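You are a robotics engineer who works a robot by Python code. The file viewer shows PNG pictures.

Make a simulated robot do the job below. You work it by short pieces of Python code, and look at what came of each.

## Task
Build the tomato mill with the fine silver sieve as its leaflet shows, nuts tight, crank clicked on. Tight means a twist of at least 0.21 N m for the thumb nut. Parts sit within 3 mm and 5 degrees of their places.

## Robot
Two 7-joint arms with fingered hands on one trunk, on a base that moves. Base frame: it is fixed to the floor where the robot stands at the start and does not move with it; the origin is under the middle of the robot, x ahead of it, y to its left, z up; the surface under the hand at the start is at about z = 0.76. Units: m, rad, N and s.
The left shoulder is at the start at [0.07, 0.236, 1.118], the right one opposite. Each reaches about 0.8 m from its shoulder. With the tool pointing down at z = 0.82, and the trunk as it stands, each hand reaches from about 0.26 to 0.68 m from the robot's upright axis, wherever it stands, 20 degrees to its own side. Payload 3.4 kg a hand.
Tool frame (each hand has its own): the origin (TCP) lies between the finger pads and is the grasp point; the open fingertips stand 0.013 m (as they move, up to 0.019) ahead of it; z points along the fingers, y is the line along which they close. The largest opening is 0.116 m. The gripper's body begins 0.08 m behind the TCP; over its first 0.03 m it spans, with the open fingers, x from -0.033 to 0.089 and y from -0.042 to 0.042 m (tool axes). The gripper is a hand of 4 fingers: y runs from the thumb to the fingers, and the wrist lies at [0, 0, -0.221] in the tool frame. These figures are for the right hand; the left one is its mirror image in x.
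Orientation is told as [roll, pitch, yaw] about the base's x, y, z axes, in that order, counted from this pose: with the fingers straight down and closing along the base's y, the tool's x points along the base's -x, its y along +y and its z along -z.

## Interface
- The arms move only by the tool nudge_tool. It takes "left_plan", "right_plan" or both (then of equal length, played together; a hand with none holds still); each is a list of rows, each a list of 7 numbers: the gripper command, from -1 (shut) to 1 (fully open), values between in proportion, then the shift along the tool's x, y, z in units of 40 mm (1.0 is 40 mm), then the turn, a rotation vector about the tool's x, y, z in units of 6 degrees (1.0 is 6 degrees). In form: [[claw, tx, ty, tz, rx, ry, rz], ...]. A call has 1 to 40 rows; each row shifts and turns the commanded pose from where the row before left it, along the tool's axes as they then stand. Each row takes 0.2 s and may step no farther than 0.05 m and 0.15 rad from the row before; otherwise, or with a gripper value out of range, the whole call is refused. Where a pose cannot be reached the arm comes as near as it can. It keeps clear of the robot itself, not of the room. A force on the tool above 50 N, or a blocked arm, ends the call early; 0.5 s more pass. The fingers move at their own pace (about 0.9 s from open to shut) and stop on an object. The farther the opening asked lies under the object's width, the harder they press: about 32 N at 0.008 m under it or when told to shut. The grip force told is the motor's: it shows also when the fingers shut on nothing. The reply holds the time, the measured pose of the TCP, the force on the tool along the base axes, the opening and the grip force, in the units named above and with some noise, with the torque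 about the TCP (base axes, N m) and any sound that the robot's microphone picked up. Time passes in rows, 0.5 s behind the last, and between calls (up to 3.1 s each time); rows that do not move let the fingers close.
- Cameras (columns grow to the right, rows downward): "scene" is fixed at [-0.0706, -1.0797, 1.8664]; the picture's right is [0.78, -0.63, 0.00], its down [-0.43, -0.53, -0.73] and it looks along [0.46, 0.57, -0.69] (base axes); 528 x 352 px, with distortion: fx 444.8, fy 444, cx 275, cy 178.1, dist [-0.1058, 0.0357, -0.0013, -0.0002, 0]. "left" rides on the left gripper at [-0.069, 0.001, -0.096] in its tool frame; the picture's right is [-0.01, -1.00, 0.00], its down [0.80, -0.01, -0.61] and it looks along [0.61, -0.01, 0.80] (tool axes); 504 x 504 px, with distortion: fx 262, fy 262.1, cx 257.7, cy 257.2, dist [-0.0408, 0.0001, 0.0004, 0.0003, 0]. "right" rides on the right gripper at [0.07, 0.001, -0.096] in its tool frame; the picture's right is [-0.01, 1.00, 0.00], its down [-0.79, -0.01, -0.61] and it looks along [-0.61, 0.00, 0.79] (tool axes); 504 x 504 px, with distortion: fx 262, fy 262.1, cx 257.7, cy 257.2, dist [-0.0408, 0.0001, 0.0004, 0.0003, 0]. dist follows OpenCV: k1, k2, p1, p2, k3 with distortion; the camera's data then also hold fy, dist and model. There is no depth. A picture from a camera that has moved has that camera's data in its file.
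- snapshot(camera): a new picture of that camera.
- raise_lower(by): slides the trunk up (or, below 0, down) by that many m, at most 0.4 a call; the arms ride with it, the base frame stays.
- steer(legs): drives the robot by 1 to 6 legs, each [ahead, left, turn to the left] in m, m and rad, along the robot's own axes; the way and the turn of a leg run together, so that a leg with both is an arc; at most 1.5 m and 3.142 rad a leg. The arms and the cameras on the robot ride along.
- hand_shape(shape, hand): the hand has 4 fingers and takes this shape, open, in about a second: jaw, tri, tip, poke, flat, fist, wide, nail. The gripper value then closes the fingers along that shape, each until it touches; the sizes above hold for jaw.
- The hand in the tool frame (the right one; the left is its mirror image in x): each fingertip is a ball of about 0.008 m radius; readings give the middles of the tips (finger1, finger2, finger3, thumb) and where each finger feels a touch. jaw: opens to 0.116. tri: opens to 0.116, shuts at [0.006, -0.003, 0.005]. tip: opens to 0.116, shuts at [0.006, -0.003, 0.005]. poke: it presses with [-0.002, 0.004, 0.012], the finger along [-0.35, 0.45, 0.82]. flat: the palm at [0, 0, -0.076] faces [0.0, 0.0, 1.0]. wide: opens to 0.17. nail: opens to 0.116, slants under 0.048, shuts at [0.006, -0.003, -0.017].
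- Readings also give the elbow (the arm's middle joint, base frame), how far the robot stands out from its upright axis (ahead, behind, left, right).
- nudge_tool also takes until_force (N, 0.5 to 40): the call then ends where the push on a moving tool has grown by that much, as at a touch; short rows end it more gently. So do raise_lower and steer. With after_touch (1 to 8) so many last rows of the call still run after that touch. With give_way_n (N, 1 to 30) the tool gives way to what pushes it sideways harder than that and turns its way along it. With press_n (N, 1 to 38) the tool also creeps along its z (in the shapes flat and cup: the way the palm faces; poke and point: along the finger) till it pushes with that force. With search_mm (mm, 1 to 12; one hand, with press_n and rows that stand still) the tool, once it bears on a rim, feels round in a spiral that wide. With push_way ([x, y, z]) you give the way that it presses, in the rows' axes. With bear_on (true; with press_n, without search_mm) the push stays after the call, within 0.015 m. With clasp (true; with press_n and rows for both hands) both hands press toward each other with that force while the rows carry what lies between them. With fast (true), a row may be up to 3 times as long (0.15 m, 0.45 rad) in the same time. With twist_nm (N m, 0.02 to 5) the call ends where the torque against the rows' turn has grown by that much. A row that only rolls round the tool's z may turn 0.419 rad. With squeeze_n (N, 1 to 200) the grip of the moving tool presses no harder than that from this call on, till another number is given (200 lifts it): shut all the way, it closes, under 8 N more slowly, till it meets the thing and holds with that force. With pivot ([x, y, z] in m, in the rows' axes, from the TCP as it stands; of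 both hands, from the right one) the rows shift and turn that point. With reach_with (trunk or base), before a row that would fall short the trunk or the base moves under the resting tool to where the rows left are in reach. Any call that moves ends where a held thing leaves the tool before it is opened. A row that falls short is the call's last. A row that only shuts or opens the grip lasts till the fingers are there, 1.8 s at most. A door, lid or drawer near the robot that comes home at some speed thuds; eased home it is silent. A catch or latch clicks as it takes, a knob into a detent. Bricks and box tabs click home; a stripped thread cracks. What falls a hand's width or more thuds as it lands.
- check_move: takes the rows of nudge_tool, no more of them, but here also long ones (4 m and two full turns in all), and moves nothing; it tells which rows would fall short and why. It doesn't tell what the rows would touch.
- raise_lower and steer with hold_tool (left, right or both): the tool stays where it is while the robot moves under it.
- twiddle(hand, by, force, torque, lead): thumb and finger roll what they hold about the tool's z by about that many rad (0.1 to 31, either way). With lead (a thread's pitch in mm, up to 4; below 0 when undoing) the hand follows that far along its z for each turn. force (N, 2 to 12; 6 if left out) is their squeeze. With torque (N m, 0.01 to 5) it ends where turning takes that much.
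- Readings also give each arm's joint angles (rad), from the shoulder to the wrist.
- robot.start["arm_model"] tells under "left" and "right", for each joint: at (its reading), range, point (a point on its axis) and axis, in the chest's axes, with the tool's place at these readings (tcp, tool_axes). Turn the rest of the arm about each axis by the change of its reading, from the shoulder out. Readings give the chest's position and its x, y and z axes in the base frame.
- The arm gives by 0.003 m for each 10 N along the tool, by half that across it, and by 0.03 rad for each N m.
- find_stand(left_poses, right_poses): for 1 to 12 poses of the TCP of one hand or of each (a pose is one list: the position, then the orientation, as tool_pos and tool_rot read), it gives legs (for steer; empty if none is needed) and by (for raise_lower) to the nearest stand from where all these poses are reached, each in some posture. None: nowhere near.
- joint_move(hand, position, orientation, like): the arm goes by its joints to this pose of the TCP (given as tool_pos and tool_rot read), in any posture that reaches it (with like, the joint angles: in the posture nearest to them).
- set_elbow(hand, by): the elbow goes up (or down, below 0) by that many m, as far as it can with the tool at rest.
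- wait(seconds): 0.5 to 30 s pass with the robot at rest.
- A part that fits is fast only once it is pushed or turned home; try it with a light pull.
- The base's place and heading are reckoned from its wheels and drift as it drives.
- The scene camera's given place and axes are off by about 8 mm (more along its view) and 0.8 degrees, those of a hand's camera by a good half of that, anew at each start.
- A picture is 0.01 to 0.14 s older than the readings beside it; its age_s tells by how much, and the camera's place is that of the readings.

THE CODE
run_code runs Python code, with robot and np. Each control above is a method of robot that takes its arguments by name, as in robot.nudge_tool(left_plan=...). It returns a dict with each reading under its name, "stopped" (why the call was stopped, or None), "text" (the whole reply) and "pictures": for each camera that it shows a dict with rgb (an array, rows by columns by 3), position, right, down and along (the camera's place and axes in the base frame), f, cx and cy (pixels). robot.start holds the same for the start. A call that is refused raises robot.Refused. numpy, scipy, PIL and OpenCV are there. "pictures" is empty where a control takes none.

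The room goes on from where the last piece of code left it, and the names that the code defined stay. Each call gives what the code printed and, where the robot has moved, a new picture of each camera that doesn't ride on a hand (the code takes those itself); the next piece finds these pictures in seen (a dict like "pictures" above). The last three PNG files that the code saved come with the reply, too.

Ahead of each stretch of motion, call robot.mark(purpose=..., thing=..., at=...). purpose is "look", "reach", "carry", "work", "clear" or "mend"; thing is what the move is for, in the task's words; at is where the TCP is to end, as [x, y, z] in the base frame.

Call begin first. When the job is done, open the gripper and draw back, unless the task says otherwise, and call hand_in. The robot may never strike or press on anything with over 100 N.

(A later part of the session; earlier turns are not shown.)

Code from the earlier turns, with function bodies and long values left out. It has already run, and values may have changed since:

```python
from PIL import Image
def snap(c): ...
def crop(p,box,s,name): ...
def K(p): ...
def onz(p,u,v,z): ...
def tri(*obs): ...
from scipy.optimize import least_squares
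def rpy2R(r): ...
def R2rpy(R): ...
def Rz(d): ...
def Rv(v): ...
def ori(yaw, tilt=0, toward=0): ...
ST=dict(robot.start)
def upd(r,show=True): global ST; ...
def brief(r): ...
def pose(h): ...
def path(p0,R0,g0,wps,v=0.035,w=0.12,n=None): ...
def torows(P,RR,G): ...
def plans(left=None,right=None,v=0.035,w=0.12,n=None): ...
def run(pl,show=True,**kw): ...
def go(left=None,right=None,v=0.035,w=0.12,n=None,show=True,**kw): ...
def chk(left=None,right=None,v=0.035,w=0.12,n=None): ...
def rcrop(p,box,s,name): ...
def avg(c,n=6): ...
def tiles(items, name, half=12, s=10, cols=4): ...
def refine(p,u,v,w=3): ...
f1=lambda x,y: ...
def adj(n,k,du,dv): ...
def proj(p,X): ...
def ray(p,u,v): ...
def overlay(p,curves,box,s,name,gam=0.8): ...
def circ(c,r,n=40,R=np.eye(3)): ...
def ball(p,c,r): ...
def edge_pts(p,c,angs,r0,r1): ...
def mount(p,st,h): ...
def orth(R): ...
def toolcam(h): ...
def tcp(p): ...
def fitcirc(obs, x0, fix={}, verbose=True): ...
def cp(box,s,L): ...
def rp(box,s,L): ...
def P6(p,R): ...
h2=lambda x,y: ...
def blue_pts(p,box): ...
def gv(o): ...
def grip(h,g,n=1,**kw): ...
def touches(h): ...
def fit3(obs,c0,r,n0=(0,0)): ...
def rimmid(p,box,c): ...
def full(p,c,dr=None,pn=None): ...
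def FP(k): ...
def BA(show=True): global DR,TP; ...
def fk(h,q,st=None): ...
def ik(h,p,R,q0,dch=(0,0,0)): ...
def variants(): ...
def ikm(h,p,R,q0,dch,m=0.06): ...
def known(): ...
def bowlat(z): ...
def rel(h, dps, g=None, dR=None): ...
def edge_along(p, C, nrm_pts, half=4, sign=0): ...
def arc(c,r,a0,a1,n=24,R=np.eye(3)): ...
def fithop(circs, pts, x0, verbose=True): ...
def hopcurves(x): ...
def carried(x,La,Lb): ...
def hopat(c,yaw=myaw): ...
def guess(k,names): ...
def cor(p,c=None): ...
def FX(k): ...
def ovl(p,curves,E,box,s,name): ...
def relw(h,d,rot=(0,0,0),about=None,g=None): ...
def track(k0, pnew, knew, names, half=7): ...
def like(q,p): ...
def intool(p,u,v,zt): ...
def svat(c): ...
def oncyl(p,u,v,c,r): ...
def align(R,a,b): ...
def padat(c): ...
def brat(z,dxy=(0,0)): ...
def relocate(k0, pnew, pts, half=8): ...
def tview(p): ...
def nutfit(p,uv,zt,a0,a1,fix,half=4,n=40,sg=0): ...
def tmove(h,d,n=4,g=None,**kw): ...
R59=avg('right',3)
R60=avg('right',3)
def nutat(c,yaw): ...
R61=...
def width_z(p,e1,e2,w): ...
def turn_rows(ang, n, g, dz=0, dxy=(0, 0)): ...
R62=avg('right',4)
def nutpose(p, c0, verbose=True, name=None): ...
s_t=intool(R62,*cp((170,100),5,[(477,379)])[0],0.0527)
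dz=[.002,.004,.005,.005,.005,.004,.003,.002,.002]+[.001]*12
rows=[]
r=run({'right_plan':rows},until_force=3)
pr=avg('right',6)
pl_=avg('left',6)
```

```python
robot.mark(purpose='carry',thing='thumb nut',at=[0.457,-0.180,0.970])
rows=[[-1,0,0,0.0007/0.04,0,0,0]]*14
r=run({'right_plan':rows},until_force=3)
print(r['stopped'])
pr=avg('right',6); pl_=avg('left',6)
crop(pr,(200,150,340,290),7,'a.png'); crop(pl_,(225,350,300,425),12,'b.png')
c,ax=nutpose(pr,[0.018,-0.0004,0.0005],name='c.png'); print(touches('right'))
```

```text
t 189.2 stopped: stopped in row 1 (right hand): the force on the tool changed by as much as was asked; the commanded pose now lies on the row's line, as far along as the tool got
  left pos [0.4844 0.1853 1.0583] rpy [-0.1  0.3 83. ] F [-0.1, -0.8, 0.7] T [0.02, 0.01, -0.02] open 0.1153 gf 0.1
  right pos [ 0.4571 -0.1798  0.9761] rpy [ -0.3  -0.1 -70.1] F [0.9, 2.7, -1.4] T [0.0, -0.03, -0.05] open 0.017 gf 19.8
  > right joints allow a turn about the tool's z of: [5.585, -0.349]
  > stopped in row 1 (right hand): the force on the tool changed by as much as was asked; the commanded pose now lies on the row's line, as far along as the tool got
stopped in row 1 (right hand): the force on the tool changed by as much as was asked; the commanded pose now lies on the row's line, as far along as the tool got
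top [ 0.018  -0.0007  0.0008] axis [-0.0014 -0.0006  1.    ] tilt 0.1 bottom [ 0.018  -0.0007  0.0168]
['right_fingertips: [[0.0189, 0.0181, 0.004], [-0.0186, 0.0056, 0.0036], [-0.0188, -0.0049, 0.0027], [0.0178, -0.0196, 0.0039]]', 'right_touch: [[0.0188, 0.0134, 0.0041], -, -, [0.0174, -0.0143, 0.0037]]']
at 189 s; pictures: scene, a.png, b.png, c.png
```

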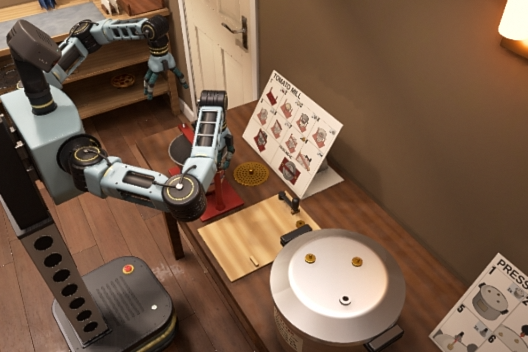

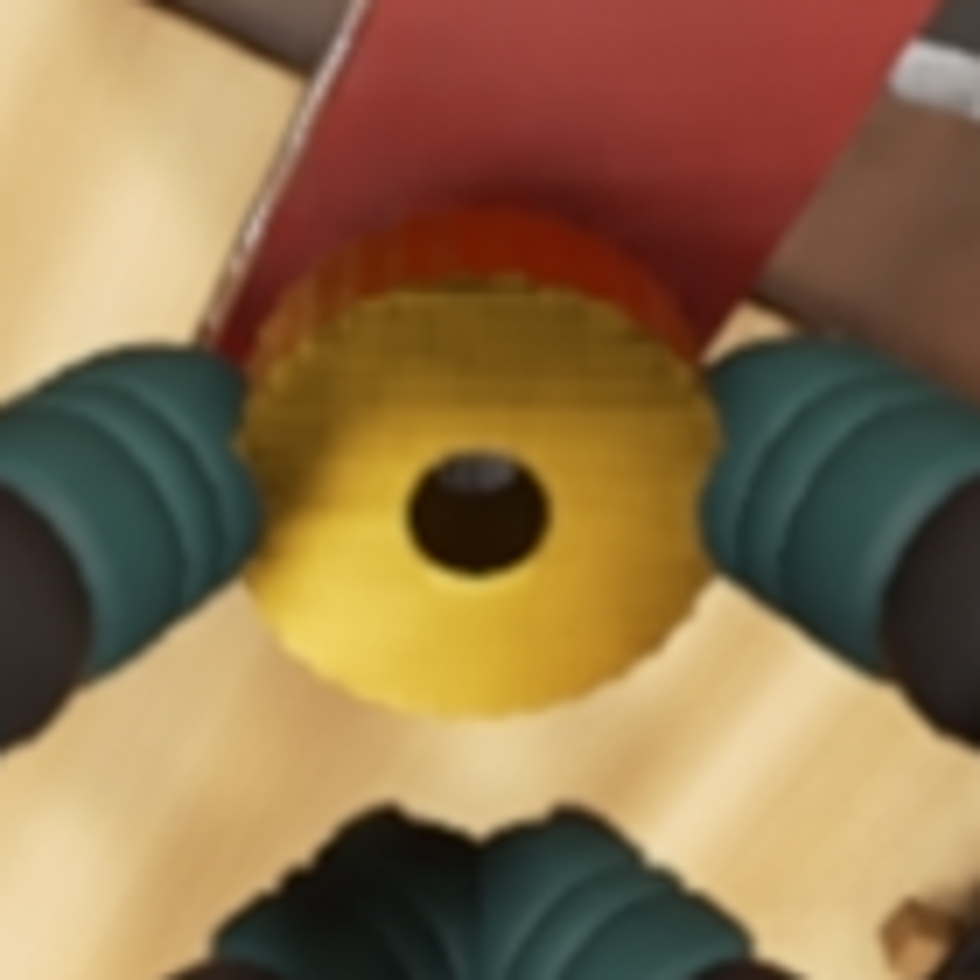

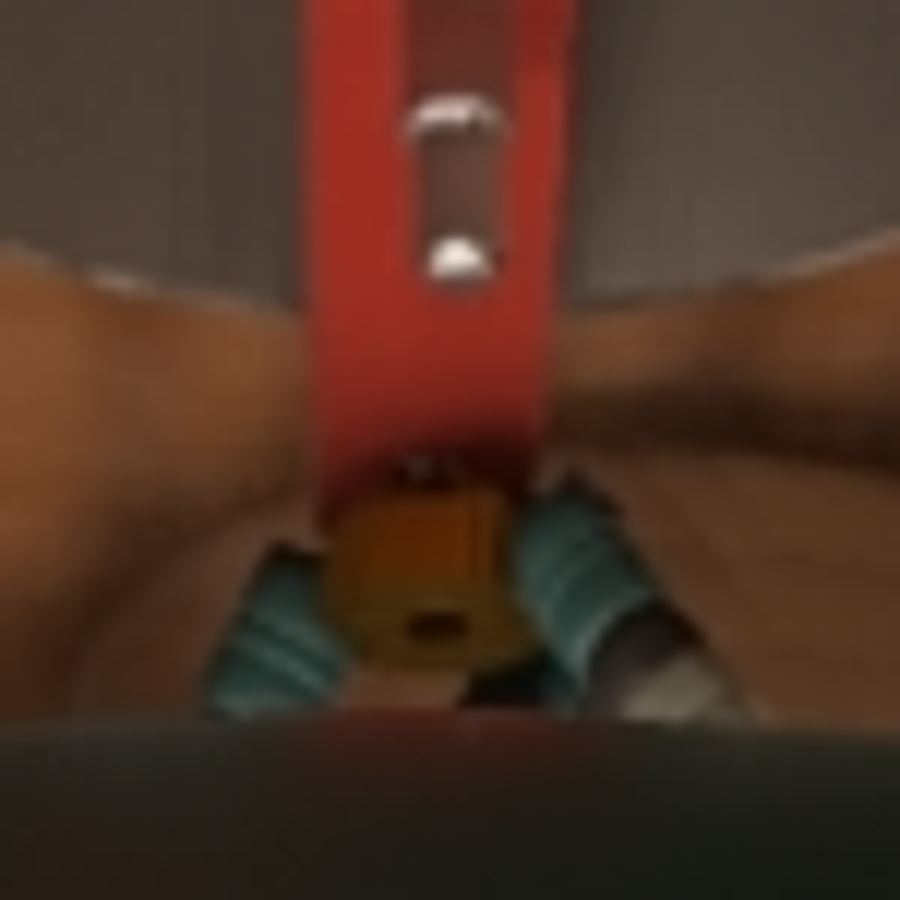

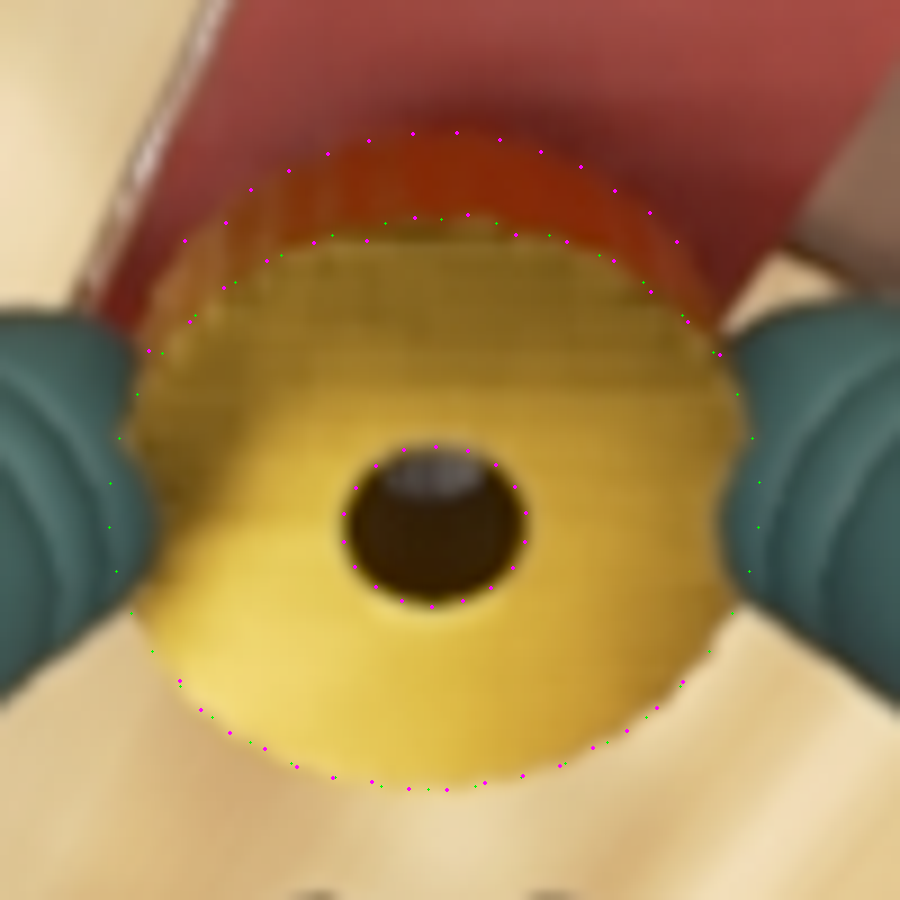

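```python
NP=np.array([0.0182,-0.0007,0.005])
def nt(h='right'):
    p,R=pose(h); F=np.array(ST[h+'_contact_force']); T=np.array(ST[h+'_ft_torque']); r=R@NP
    return round(float((T-np.cross(r,F))[2]),3)
robot.mark(purpose='work',thing='thumb nut',at=[0.45,-0.18,0.974])
r=run({'right_plan':turn_rows(5.4,38,-1)},pivot=NP.tolist(),press_n=2,twist_nm=0.22)
print(r['text']); print('nut torque',nt())
pr=avg('right',6); pl_=avg('left',6)
crop(pr,(200,150,340,290),7,'a.png'); crop(pl_,(225,350,300,425),12,'b.png')
c,ax=nutpose(pr,[0.018,-0.0004,0.0005],name='c.png'); print(touches('right'))
```

```text
t 197.3 stopped: None
  left pos [0.4841 0.1852 1.0584] rpy [-0.1  0.3 83. ] F [-0.7, -0.5, 0.2] T [0.01, -0.01, -0.02] open 0.1153 gf 0.1
  right pos [ 0.4683 -0.1683  0.9741] rpy [ -0.4   0.2 -19.4] F [0.7, 1.7, 1.9] T [-0.02, 0.0, 0.01] open 0.017 gf 19.4
  > right joints allow a turn about the tool's z of: [0.175, -5.76]
clock: 197.3
left_tool_pos: [0.4841, 0.1852, 1.0584]
left_tool_rot: [-0.001, 0.006, 1.449]
left_contact_force: [-0.7, -0.5, 0.2]
left_ft_torque: [0.01, -0.01, -0.02]
left_opening: 0.1153
left_gripper_force: 0.1
left_shape: jaw
left_fingertips: [[-0.0191, 0.066, 0.0046], [0.0187, 0.0661, 0.0046], [0.0198, -0.0662, 0.0045], [-0.0188, -0.0659, 0.005]]
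left_joint angles: [1.883, 0.51, -1.478, 1.611, -1.283, 1.792, 1.023]
left_elbow: [0.3345, 0.4429, 1.2047]
right_tool_pos: [0.4683, -0.1683, 0.9741]
right_tool_rot: [-0.007, 0.004, -0.338]
right_contact_force: [0.7, 1.7, 1.9]
right_ft_torque: [-0.02, 0.0, 0.01]
right_opening: 0.017
right_gripper_force: 19.4
right_shape: tip
right_fingertips: [[0.0189, 0.0181, 0.004], [-0.0186, 0.0056, 0.0036], [-0.0188, -0.0049, 0.0027], [0.0178, -0.0196, 0.0039]]
right_touch: [[0.0182, 0.0125, 0.0042], -, -, [0.0184, -0.0145, 0.0039]]
right_joint angles: [1.415, 1.073, -1.162, 1.925, -1.545, 1.857, 2.751]
right_elbow: [0.2507, -0.3676, 1.1116]
right joints allow a turn about the tool's z of: [0.175, -5.76]
trunk travel left (down, up): [-0.631, 0.309]
robot x, y, heading: [0.0257, 0.0986, 0.008]
stands out: [0.537, 0.263, 0.409, 0.536]
chest position: [0.0275, 0.0962, 1.1243]
chest axes: [[1.0, 0.0034, -0.0026], [-0.0034, 1.0, 0.0003], [0.0026, -0.0003, 1.0]]
nut torque 0.043
top [ 0.018  -0.0008  0.    ] axis [-0.0031 -0.0048  1.    ] tilt 0.3 bottom [ 0.018  -0.0008  0.016 ]
['right_fingertips: [[0.0189, 0.0181, 0.004], [-0.0186, 0.0056, 0.0036], [-0.0188, -0.0049, 0.0027], [0.0178, -0.0196, 0.0039]]', 'right_touch: [[0.0182, 0.0125, 0.0042], -, -, [0.0184, -0.0145, 0.0039]]']
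at 197 s; pictures: scene, a.png, b.png, c.png
```

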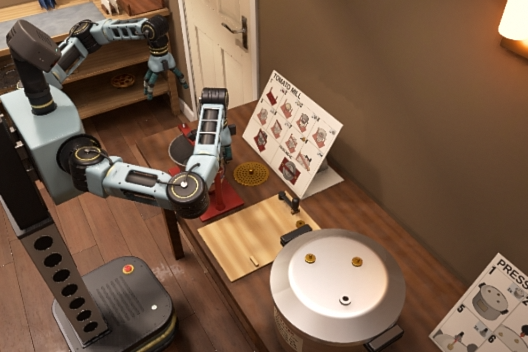

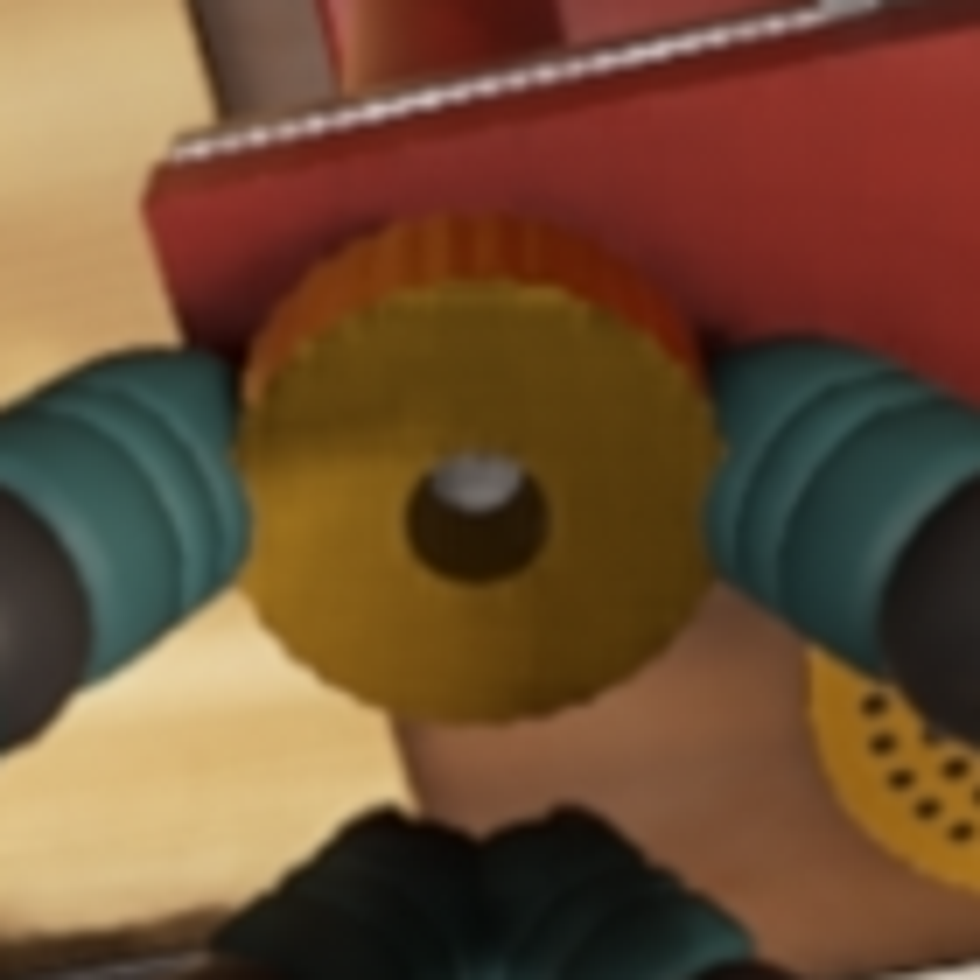

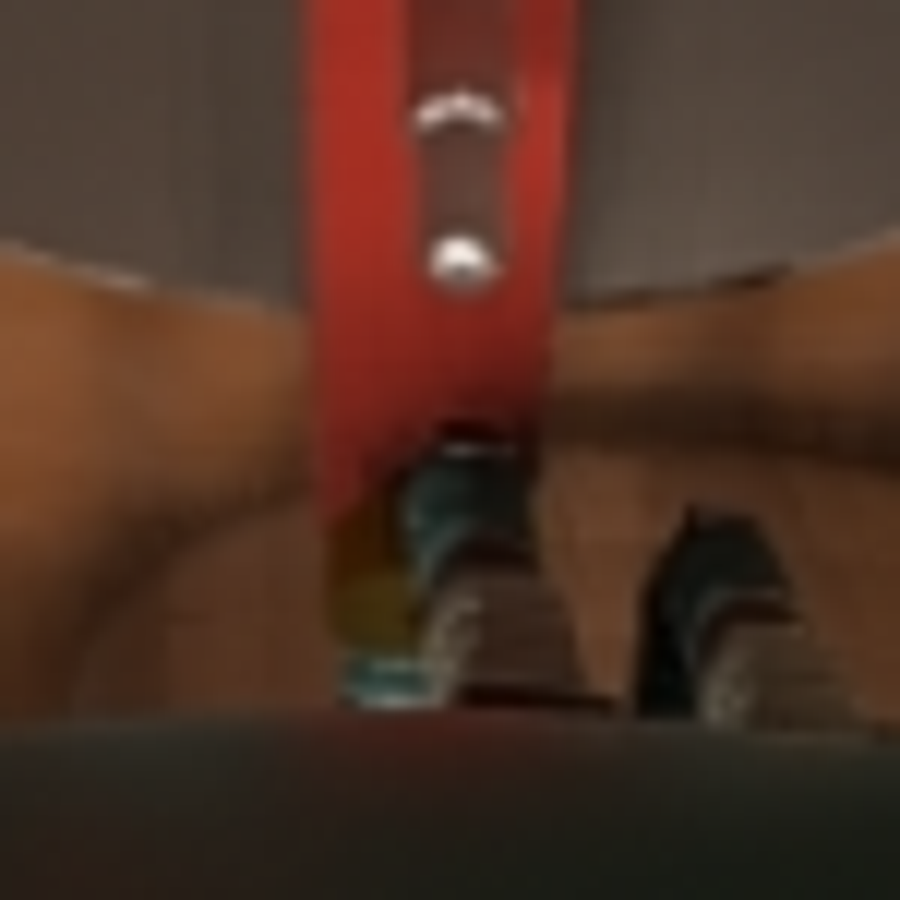

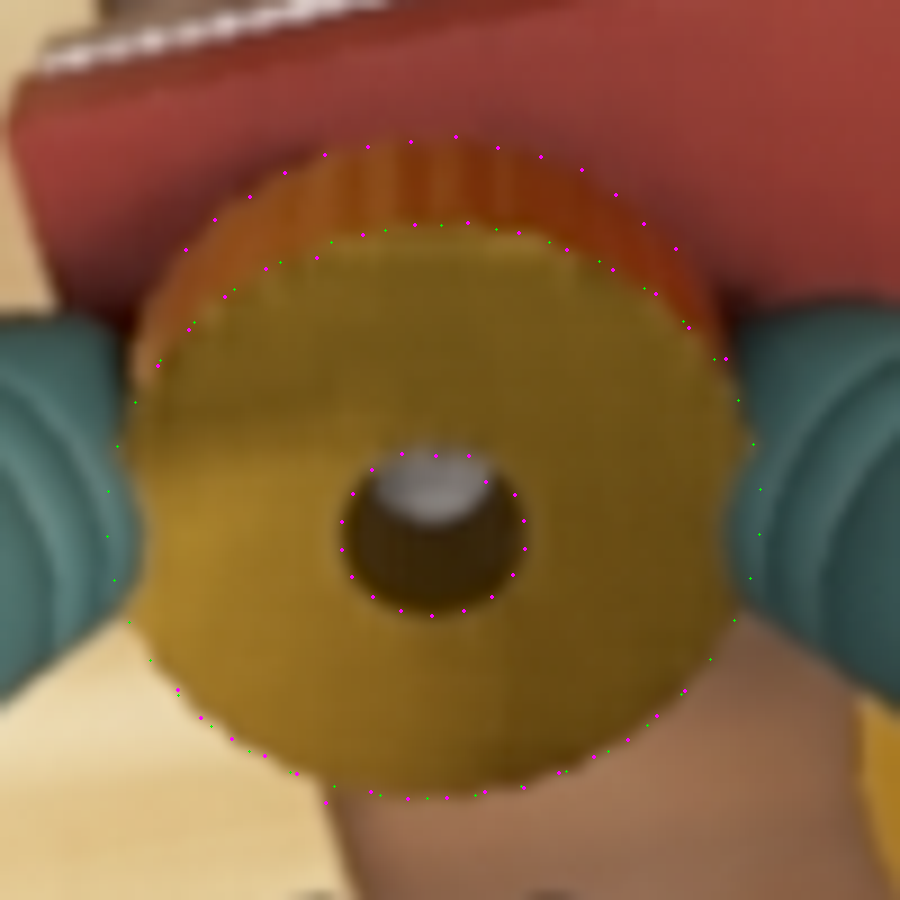

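```python
robot.mark(purpose='work',thing='thumb nut',at=[0.452,-0.182,0.975])
go_=gv(0.044)
r=grip('right',go_,1); print(touches('right'))
def windback(ang,dz=-0.0008,dxy=(0,0)):
    rows=turn_rows(-ang,20,go_,dz=dz,dxy=dxy)
    try: return run({'right_plan':rows},pivot=NP.tolist())
    except robot.Refused as e:
        print('refused:',e); return run({'right_plan':rows},pivot=NP.tolist(),fast=True)
if ST['right_opening']>0.04:
    r=windback(5.65); print(touches('right'))
pr=avg('right',6)
crop(pr,(180,130,360,310),5,'a.png')
c,ax=nutpose(pr,[0.018,-0.0004,0.0005],name='c.png')
```

```text
t 198.5 stopped: None
  left pos [0.4856 0.1844 1.0589] rpy [-0.1  0.3 83. ] F [-0.2, -0.3, -0.7] T [0.02, 0.0, 0.03] open 0.1153 gf 0.1
  right pos [ 0.4687 -0.1689  0.974 ] rpy [ -0.4   0.2 -19.4] F [-0.3, -0.1, -0.5] T [0.02, 0.04, 0.01] open 0.045 gf 0.0
  > right joints allow a turn about the tool's z of: [0.175, -5.76]
['right_fingertips: [[0.0199, 0.0304, 0.0034], [-0.0194, 0.0291, 0.0047], [-0.0189, -0.0292, 0.0048], [0.0178, -0.0297, 0.0045]]']
refused: row 2 steps farther than a row can; nothing moved
t 203.2 stopped: None
  left pos [0.4855 0.1844 1.0589] rpy [-0.1  0.3 83. ] F [-0.1, -0.3, 0.2] T [-0.04, -0.01, 0.0] open 0.1153 gf 0.0
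  right pos [ 0.4605 -0.1781  0.9739] rpy [ -0.1  -0.1 -55.6] F [0.6, 0.5, 0.7] T [0.01, 0.03, 0.0] open 0.0451 gf 0.1
  > right joints allow a turn about the tool's z of: [5.934, 0.0]
['right_fingertips: [[0.0184, 0.0301, 0.0047], [-0.0198, 0.0301, 0.0034], [-0.0186, -0.0295, 0.0042], [0.0178, -0.0297, 0.0045]]']
top [ 0.0184  0.0004 -0.0003] axis [-0.007  -0.0003  1.    ] tilt 0.4 bottom [0.0183 0.0004 0.0157]
at 203 s; pictures: scene, a.png, c.png
```

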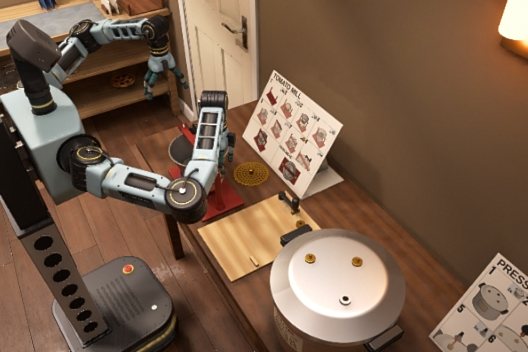

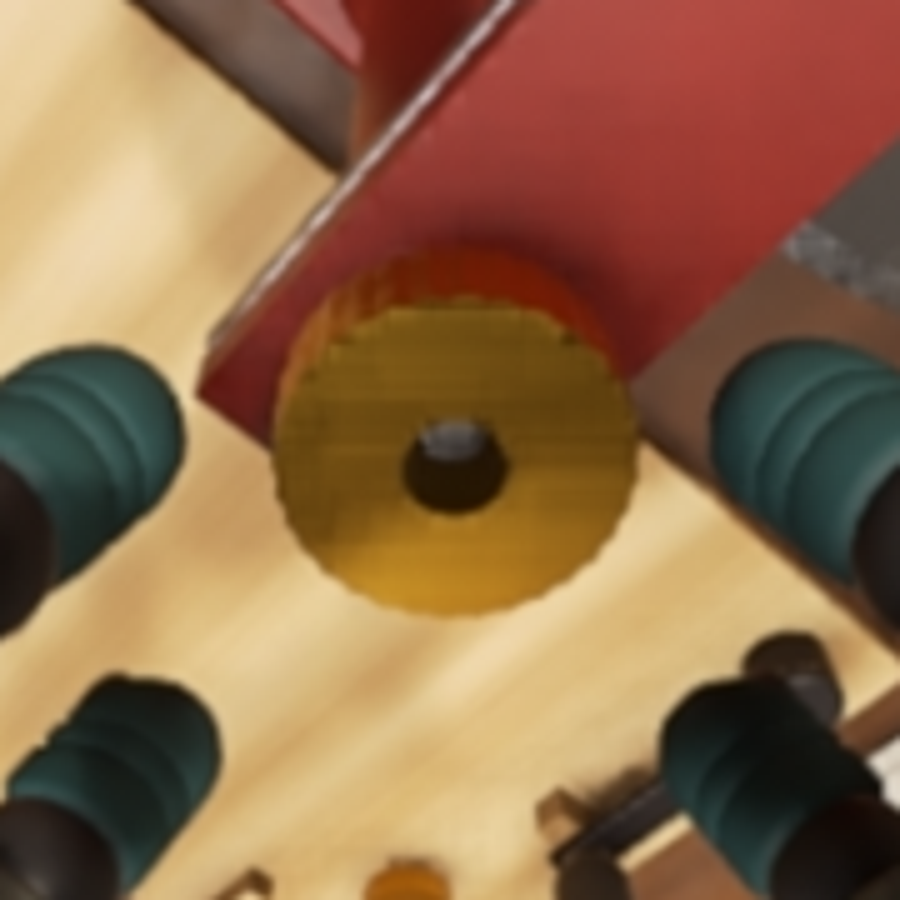

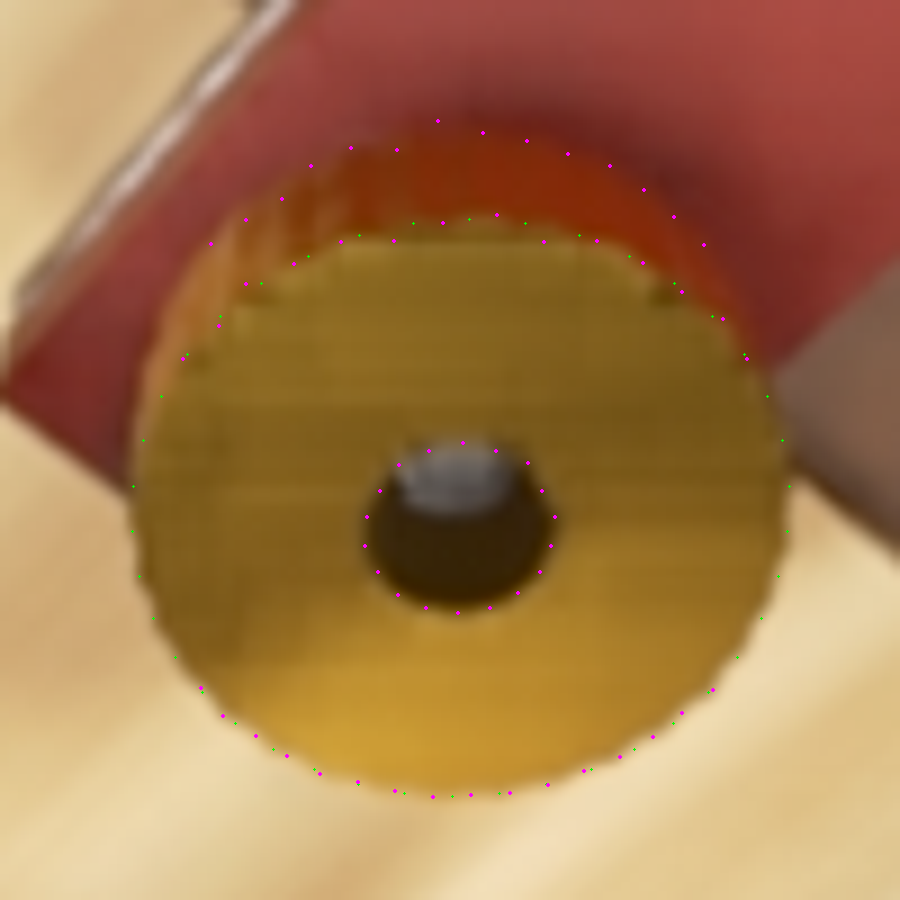

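```python
robot.mark(purpose='work',thing='thumb nut',at=[0.468,-0.168,0.972])
NP=np.array([0.0184,0.0,0.005])
r=grip('right',-1,3,squeeze_n=20); print(touches('right'))
if r['right_gripper_force']>15:
    r=run({'right_plan':turn_rows(5.7,40,-1)},pivot=NP.tolist(),press_n=2,twist_nm=0.22)
    print('nut torque',nt(),touches('right'))
pr=avg('right',6)
crop(pr,(180,130,360,310),5,'a.png')
c,ax=nutpose(pr,[0.018,-0.0004,0.0],name='c.png')
```

```text
t 205.3 stopped: None
  left pos [0.4856 0.1844 1.0588] rpy [-0.1  0.3 83. ] F [0.2, 0.3, -0.3] T [0.02, 0.03, 0.02] open 0.1153 gf 0.0
  right pos [ 0.4607 -0.1781  0.9735] rpy [ -0.1   0.  -55.6] F [-0.3, -0.7, 0.0] T [0.02, 0.0, -0.01] open 0.0184 gf 11.4
  > right joints allow a turn about the tool's z of: [5.934, 0.0]
['right_fingertips: [[0.0196, 0.0218, 0.0047], [-0.0194, 0.0088, 0.0042], [-0.0188, -0.0066, 0.0044], [0.0192, -0.0218, 0.0059]]']
top [ 0.0185  0.0003 -0.0009] axis [ 0.0026 -0.0046  1.    ] tilt 0.3 bottom [0.0185 0.0002 0.0151]
at 205 s; pictures: scene, a.png, c.png
```

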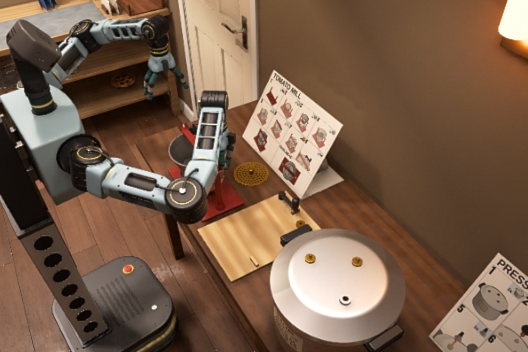

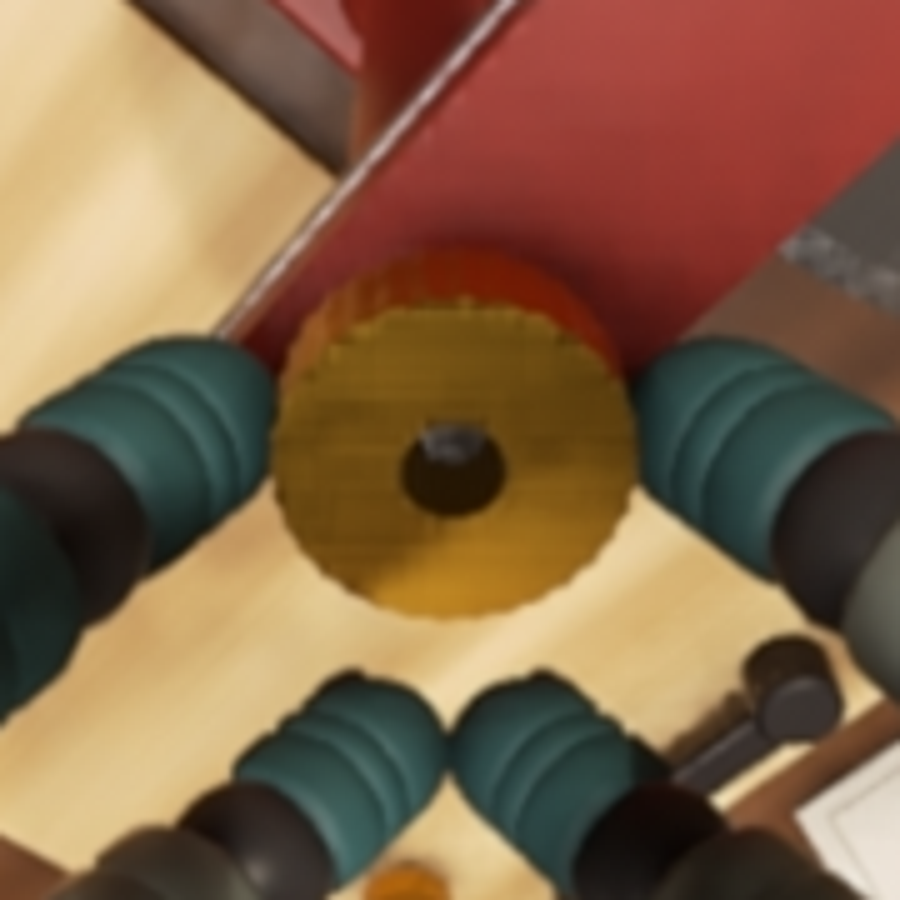

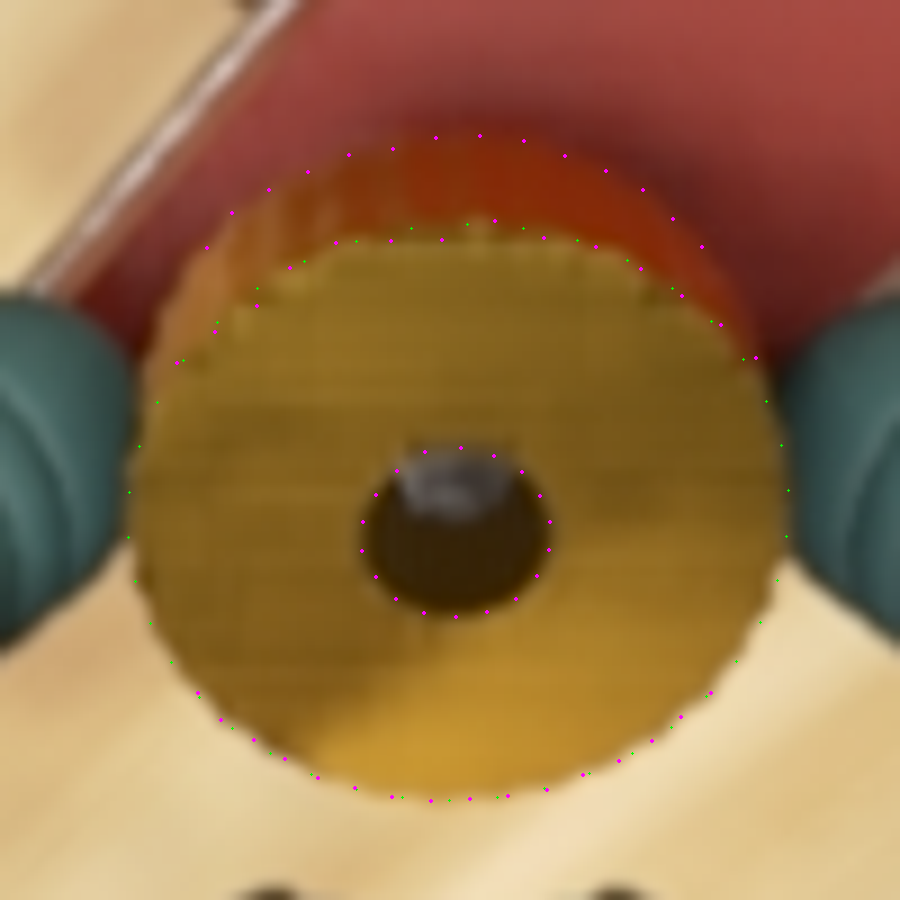

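```python
r=grip('right',-1,2); print(touches('right'))
r=run({'right_plan':turn_rows(5.7,40,-1)},pivot=NP.tolist(),press_n=2,twist_nm=0.22)
print('nut torque',nt(),touches('right'))
pr=avg('right',6)
crop(pr,(180,130,360,310),5,'a.png')
c,ax=nutpose(pr,[0.018,-0.0004,0.0],name='c.png')
```

```text
t 205.9 stopped: None
  left pos [0.4856 0.1843 1.0589] rpy [-0.1  0.3 83. ] F [-0.2, -0.2, -0.1] T [-0.01, 0.04, -0.04] open 0.1153 gf 0.1
  right pos [ 0.4607 -0.1797  0.9735] rpy [ -0.1   0.  -55.6] F [-0.8, -0.3, -1.1] T [0.02, -0.09, 0.02] open 0.0179 gf 20.6
  > right joints allow a turn about the tool's z of: [5.934, 0.0]
['right_fingertips: [[0.018, 0.0202, 0.0046], [-0.0186, 0.0051, 0.0028], [-0.0191, -0.005, 0.0028], [0.0189, -0.0189, 0.0042]]', 'right_touch: [[0.0172, 0.0152, 0.0036], -, -, [0.0193, -0.014, 0.0039]]']
t 214.7 stopped: None
  left pos [0.4854 0.1845 1.059 ] rpy [-0.1  0.3 83. ] F [0.1, 0.1, 0.2] T [0.02, 0.01, -0.01] open 0.1153 gf 0.2
  right pos [ 0.4676 -0.1715  0.97  ] rpy [ -0.1  -0.2 -21.9] F [-1.9, -1.3, 1.4] T [0.01, 0.06, 0.05] open 0.0178 gf 20.6
  > right joints allow a turn about the tool's z of: [0.175, -5.76]
nut torque 0.015 ['right_fingertips: [[0.0195, 0.0197, 0.0043], [-0.0186, 0.0051, 0.0028], [-0.0195, -0.0041, 0.0032], [0.0189, -0.0189, 0.0042]]', 'right_touch: [[0.0179, 0.0136, 0.0041], -, -, [0.0188, -0.0139, 0.0047]]']
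top [ 0.0187  0.0001 -0.0023] axis [-0.0068  0.0016  1.    ] tilt 0.4 bottom [0.0186 0.0001 0.0137]
at 215 s; pictures: scene, a.png, c.png
```

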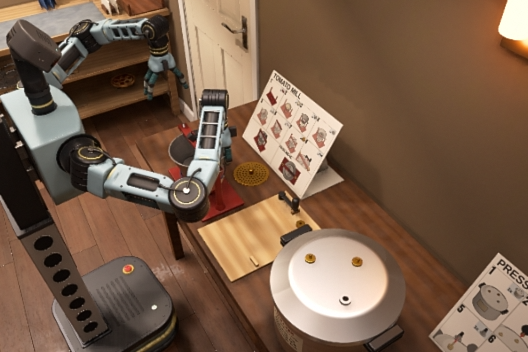

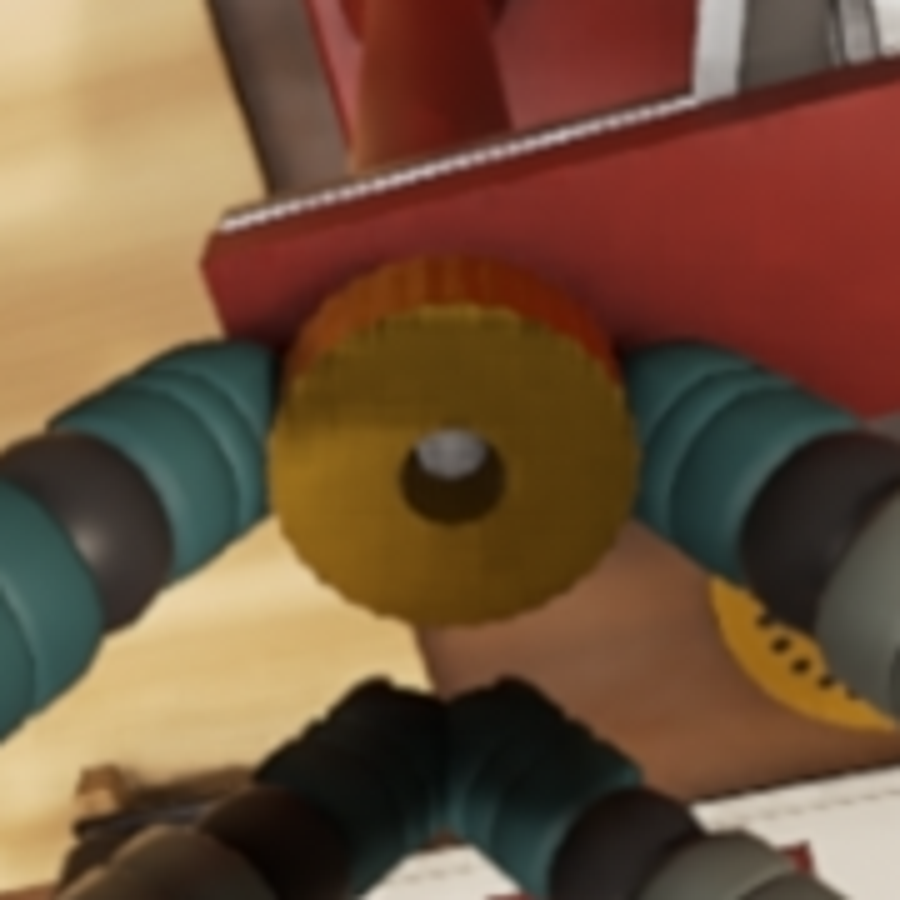

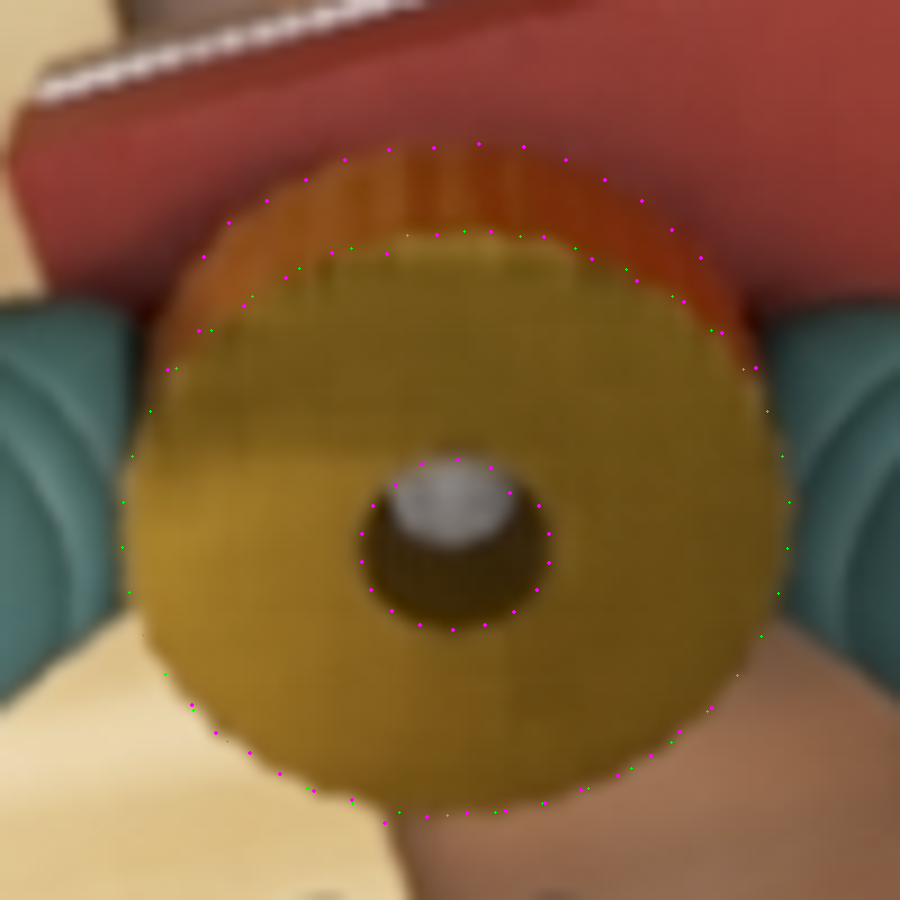

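```python
robot.mark(purpose='work',thing='thumb nut',at=[0.468,-0.170,0.971])
def reopen():
    r=grip('right',go_,1,show=False)
    if ST['right_opening']<0.04: r=grip('right',go_,2,show=False)
    assert ST['right_opening']>0.04
def windback(ang,dz=0,dxy=(0,0)):
    n=max(6,int(np.ceil(ang/0.31+1.6)))
    return run({'right_plan':turn_rows(-ang,n,go_,dz=dz,dxy=dxy)},pivot=NP.tolist(),fast=True)
def pinch(sq):
    r=grip('right',-1,4,squeeze_n=sq,show=False)
    if r['right_gripper_force']<0.85*sq: r=grip('right',-1,2,show=False)
    print('gf',r['right_gripper_force'],touches('right'))
reopen(); windback(5.68,dz=-0.0028)
pr=avg('right',6); c,ax=nutpose(pr,[0.018,0,0.0])
if abs(c[0]-0.0186)<0.0015 and abs(c[1])<0.002:
    NP=np.array([c[0],c[1]*0.5,0.005]); pinch(20)
    r=run({'right_plan':turn_rows(5.7,40,-1,dz=0.0016)},pivot=NP.tolist(),twist_nm=0.18)
    print('nut torque',nt(),touches('right'))
pr=avg('right',6)
crop(pr,(180,130,360,310),5,'a.png')
c,ax=nutpose(pr,[0.018,-0.0004,0.0],name='c.png')
```

```text
t 220.8 stopped: None
  left pos [0.4856 0.1844 1.0588] rpy [-0.1  0.3 83. ] F [-0.6, -0.1, -0.1] T [-0.03, 0.0, 0.0] open 0.1153 gf 0.0
  right pos [ 0.4598 -0.1788  0.9736] rpy [  0.    0.2 -56.6] F [-0.1, -0.9, -0.6] T [-0.01, 0.0, 0.02] open 0.0438 gf 0.0
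  > right joints allow a turn about the tool's z of: [5.76, 0.0]
top [0.0186 0.0003 0.0015] axis [-0.0093  0.003   1.    ] tilt 0.6 bottom [0.0184 0.0003 0.0175]
gf 20.2 ['right_fingertips: [[0.0193, 0.0196, 0.0039], [-0.0189, 0.0051, 0.0046], [-0.0188, -0.005, 0.0038], [0.0189, -0.019, 0.0039]]', 'right_touch: [[0.0181, 0.0145, 0.0039], -, -, [0.019, -0.0136, 0.0041]]']
t 231.7 stopped: None
  left pos [0.4856 0.1843 1.0589] rpy [-0.1  0.3 83. ] F [0.1, 0.2, 0.2] T [-0.01, 0.01, -0.03] open 0.1153 gf 0.0
  right pos [ 0.4675 -0.1718  0.9736] rpy [ -0.1  -0.1 -22.9] F [-0.2, 0.2, -0.6] T [-0.02, -0.05, 0.03] open 0.0165 gf 20.0
  > right joints allow a turn about the tool's z of: [0.175, -5.76]
nut torque 0.032 ['right_fingertips: [[0.0193, 0.0185, 0.0041], [-0.0189, 0.0051, 0.0046], [-0.0188, -0.005, 0.0038], [0.0189, -0.019, 0.0039]]', 'right_touch: [[0.018, 0.0141, 0.0035], -, -, [0.0192, -0.0143, 0.0036]]']
top [ 0.019  -0.0001  0.0009] axis [0.0158 0.0068 0.9999] tilt 1.0 bottom [ 0.0193 -0.      0.0169]
at 232 s; pictures: scene, a.png, c.png
```

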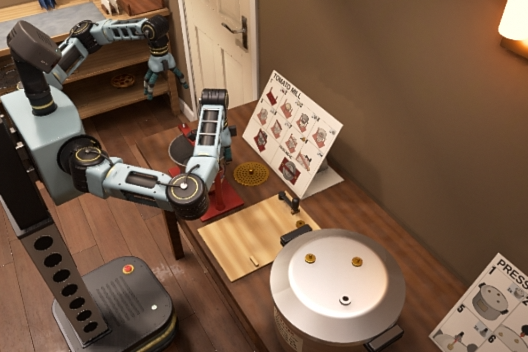

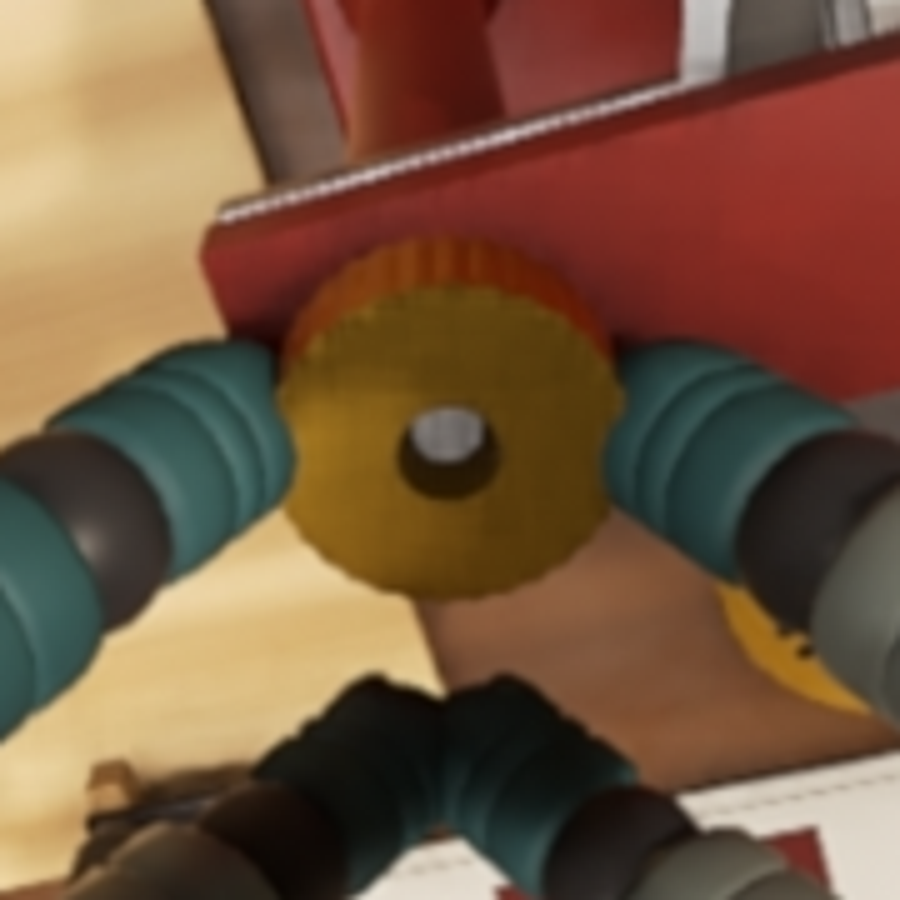

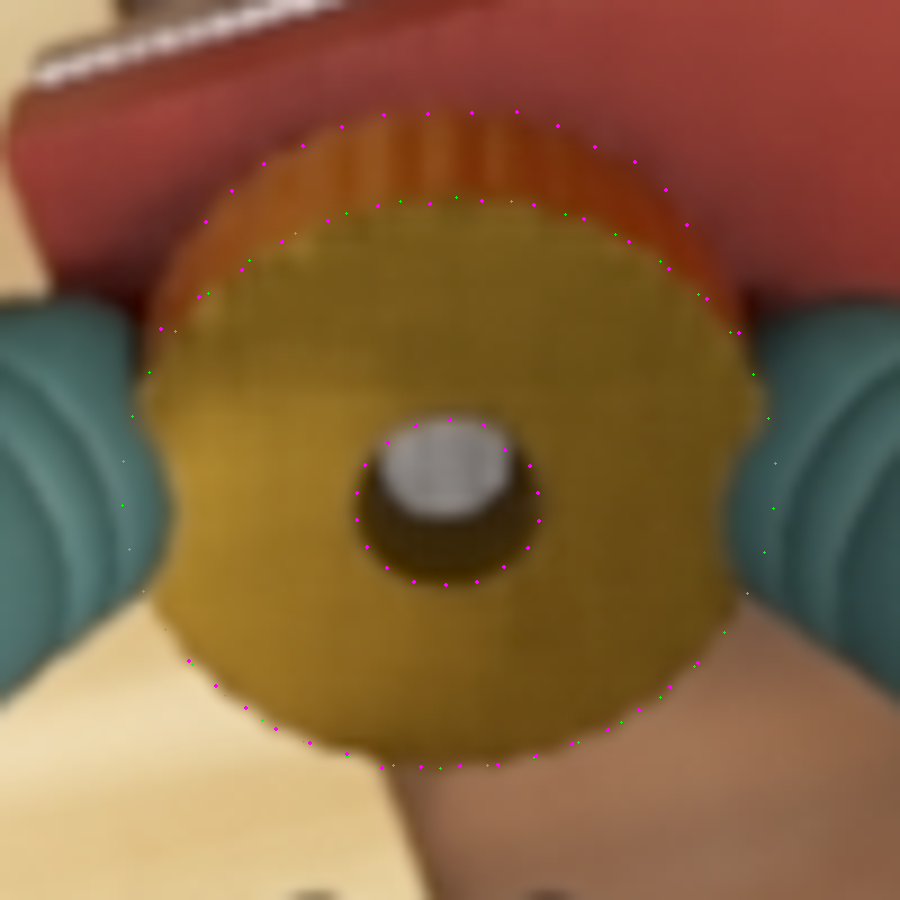

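```python
robot.mark(purpose='work',thing='thumb nut',at=[0.45,-0.15,0.971])
reopen(); windback(5.68,dz=0.002)
pr=avg('right',6); c,ax=nutpose(pr,[0.018,0,0.0005]); c,ax=nutpose(pr,c); c,ax=nutpose(pr,c)
if abs(c[0]-0.0186)<0.0015 and abs(c[1])<0.002:
    NP=np.array([c[0],c[1]*0.5,0.005]); pinch(22)
    r=run({'right_plan':turn_rows(5.7,40,-1,dz=0.0012)},pivot=NP.tolist(),twist_nm=0.2)
    print('nut torque',nt(),touches('right')); print([l for l in r['text'].split('\n') if 'sound' in l or 'hear' in l])
pr=avg('right',6)
crop(pr,(180,130,360,310),5,'a.png')
c,ax=nutpose(pr,c,name='c.png')
```

```text
t 237.4 stopped: None
  left pos [0.4856 0.1844 1.0588] rpy [-0.1  0.3 83. ] F [0.6, -0.1, 0.5] T [0.02, 0.03, -0.04] open 0.1153 gf 0.1
  right pos [ 0.4595 -0.1797  0.9724] rpy [ -0.1   0.1 -57.4] F [-0.4, -0.6, 0.1] T [0.02, 0.01, 0.01] open 0.0449 gf 0.0
  > right joints allow a turn about the tool's z of: [5.76, 0.0]
top [ 0.018  -0.0003  0.0005] axis [0.0018 0.0025 1.    ] tilt 0.2 bottom [ 0.0181 -0.0003  0.0165]
top [ 0.0181 -0.0003  0.0004] axis [0.0023 0.0026 1.    ] tilt 0.2 bottom [ 0.0181 -0.0003  0.0164]
top [ 0.0181 -0.0003  0.0004] axis [0.0028 0.0028 1.    ] tilt 0.2 bottom [ 0.0181 -0.0003  0.0164]
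gf 21.6 ['right_fingertips: [[0.0197, 0.0188, 0.0045], [-0.019, 0.0057, 0.0039], [-0.019, -0.0055, 0.004], [0.0187, -0.0198, 0.004]]', 'right_touch: [[0.0186, 0.0146, 0.0039], -, -, [0.0182, -0.0153, 0.0039]]']
t 248.6 stopped: None
  left pos [0.4858 0.1847 1.0587] rpy [-0.1  0.3 83. ] F [-0.7, -0.3, -0.7] T [0.03, 0.0, 0.01] open 0.1153 gf 0.1
  right pos [ 0.4671 -0.1711  0.9705] rpy [ -0.1   0.1 -24.1] F [0.4, 1.6, -0.1] T [0.0, -0.03, -0.01] open 0.0165 gf 21.6
  > right joints allow a turn about the tool's z of: [0.175, -5.76]
nut torque 0.019 ['right_fingertips: [[0.0197, 0.0188, 0.0045], [-0.019, 0.0057, 0.0039], [-0.0196, -0.0048, 0.004], [0.0187, -0.0198, 0.004]]', 'right_touch: [[0.0175, 0.0143, 0.003], -, -, [0.0189, -0.0152, 0.0046]]']
[]
top [ 0.0184 -0.0004  0.0004] axis [0.0039 0.0066 1.    ] tilt 0.4 bottom [ 0.0184 -0.0003  0.0164]
at 249 s; pictures: scene, a.png, c.png
```

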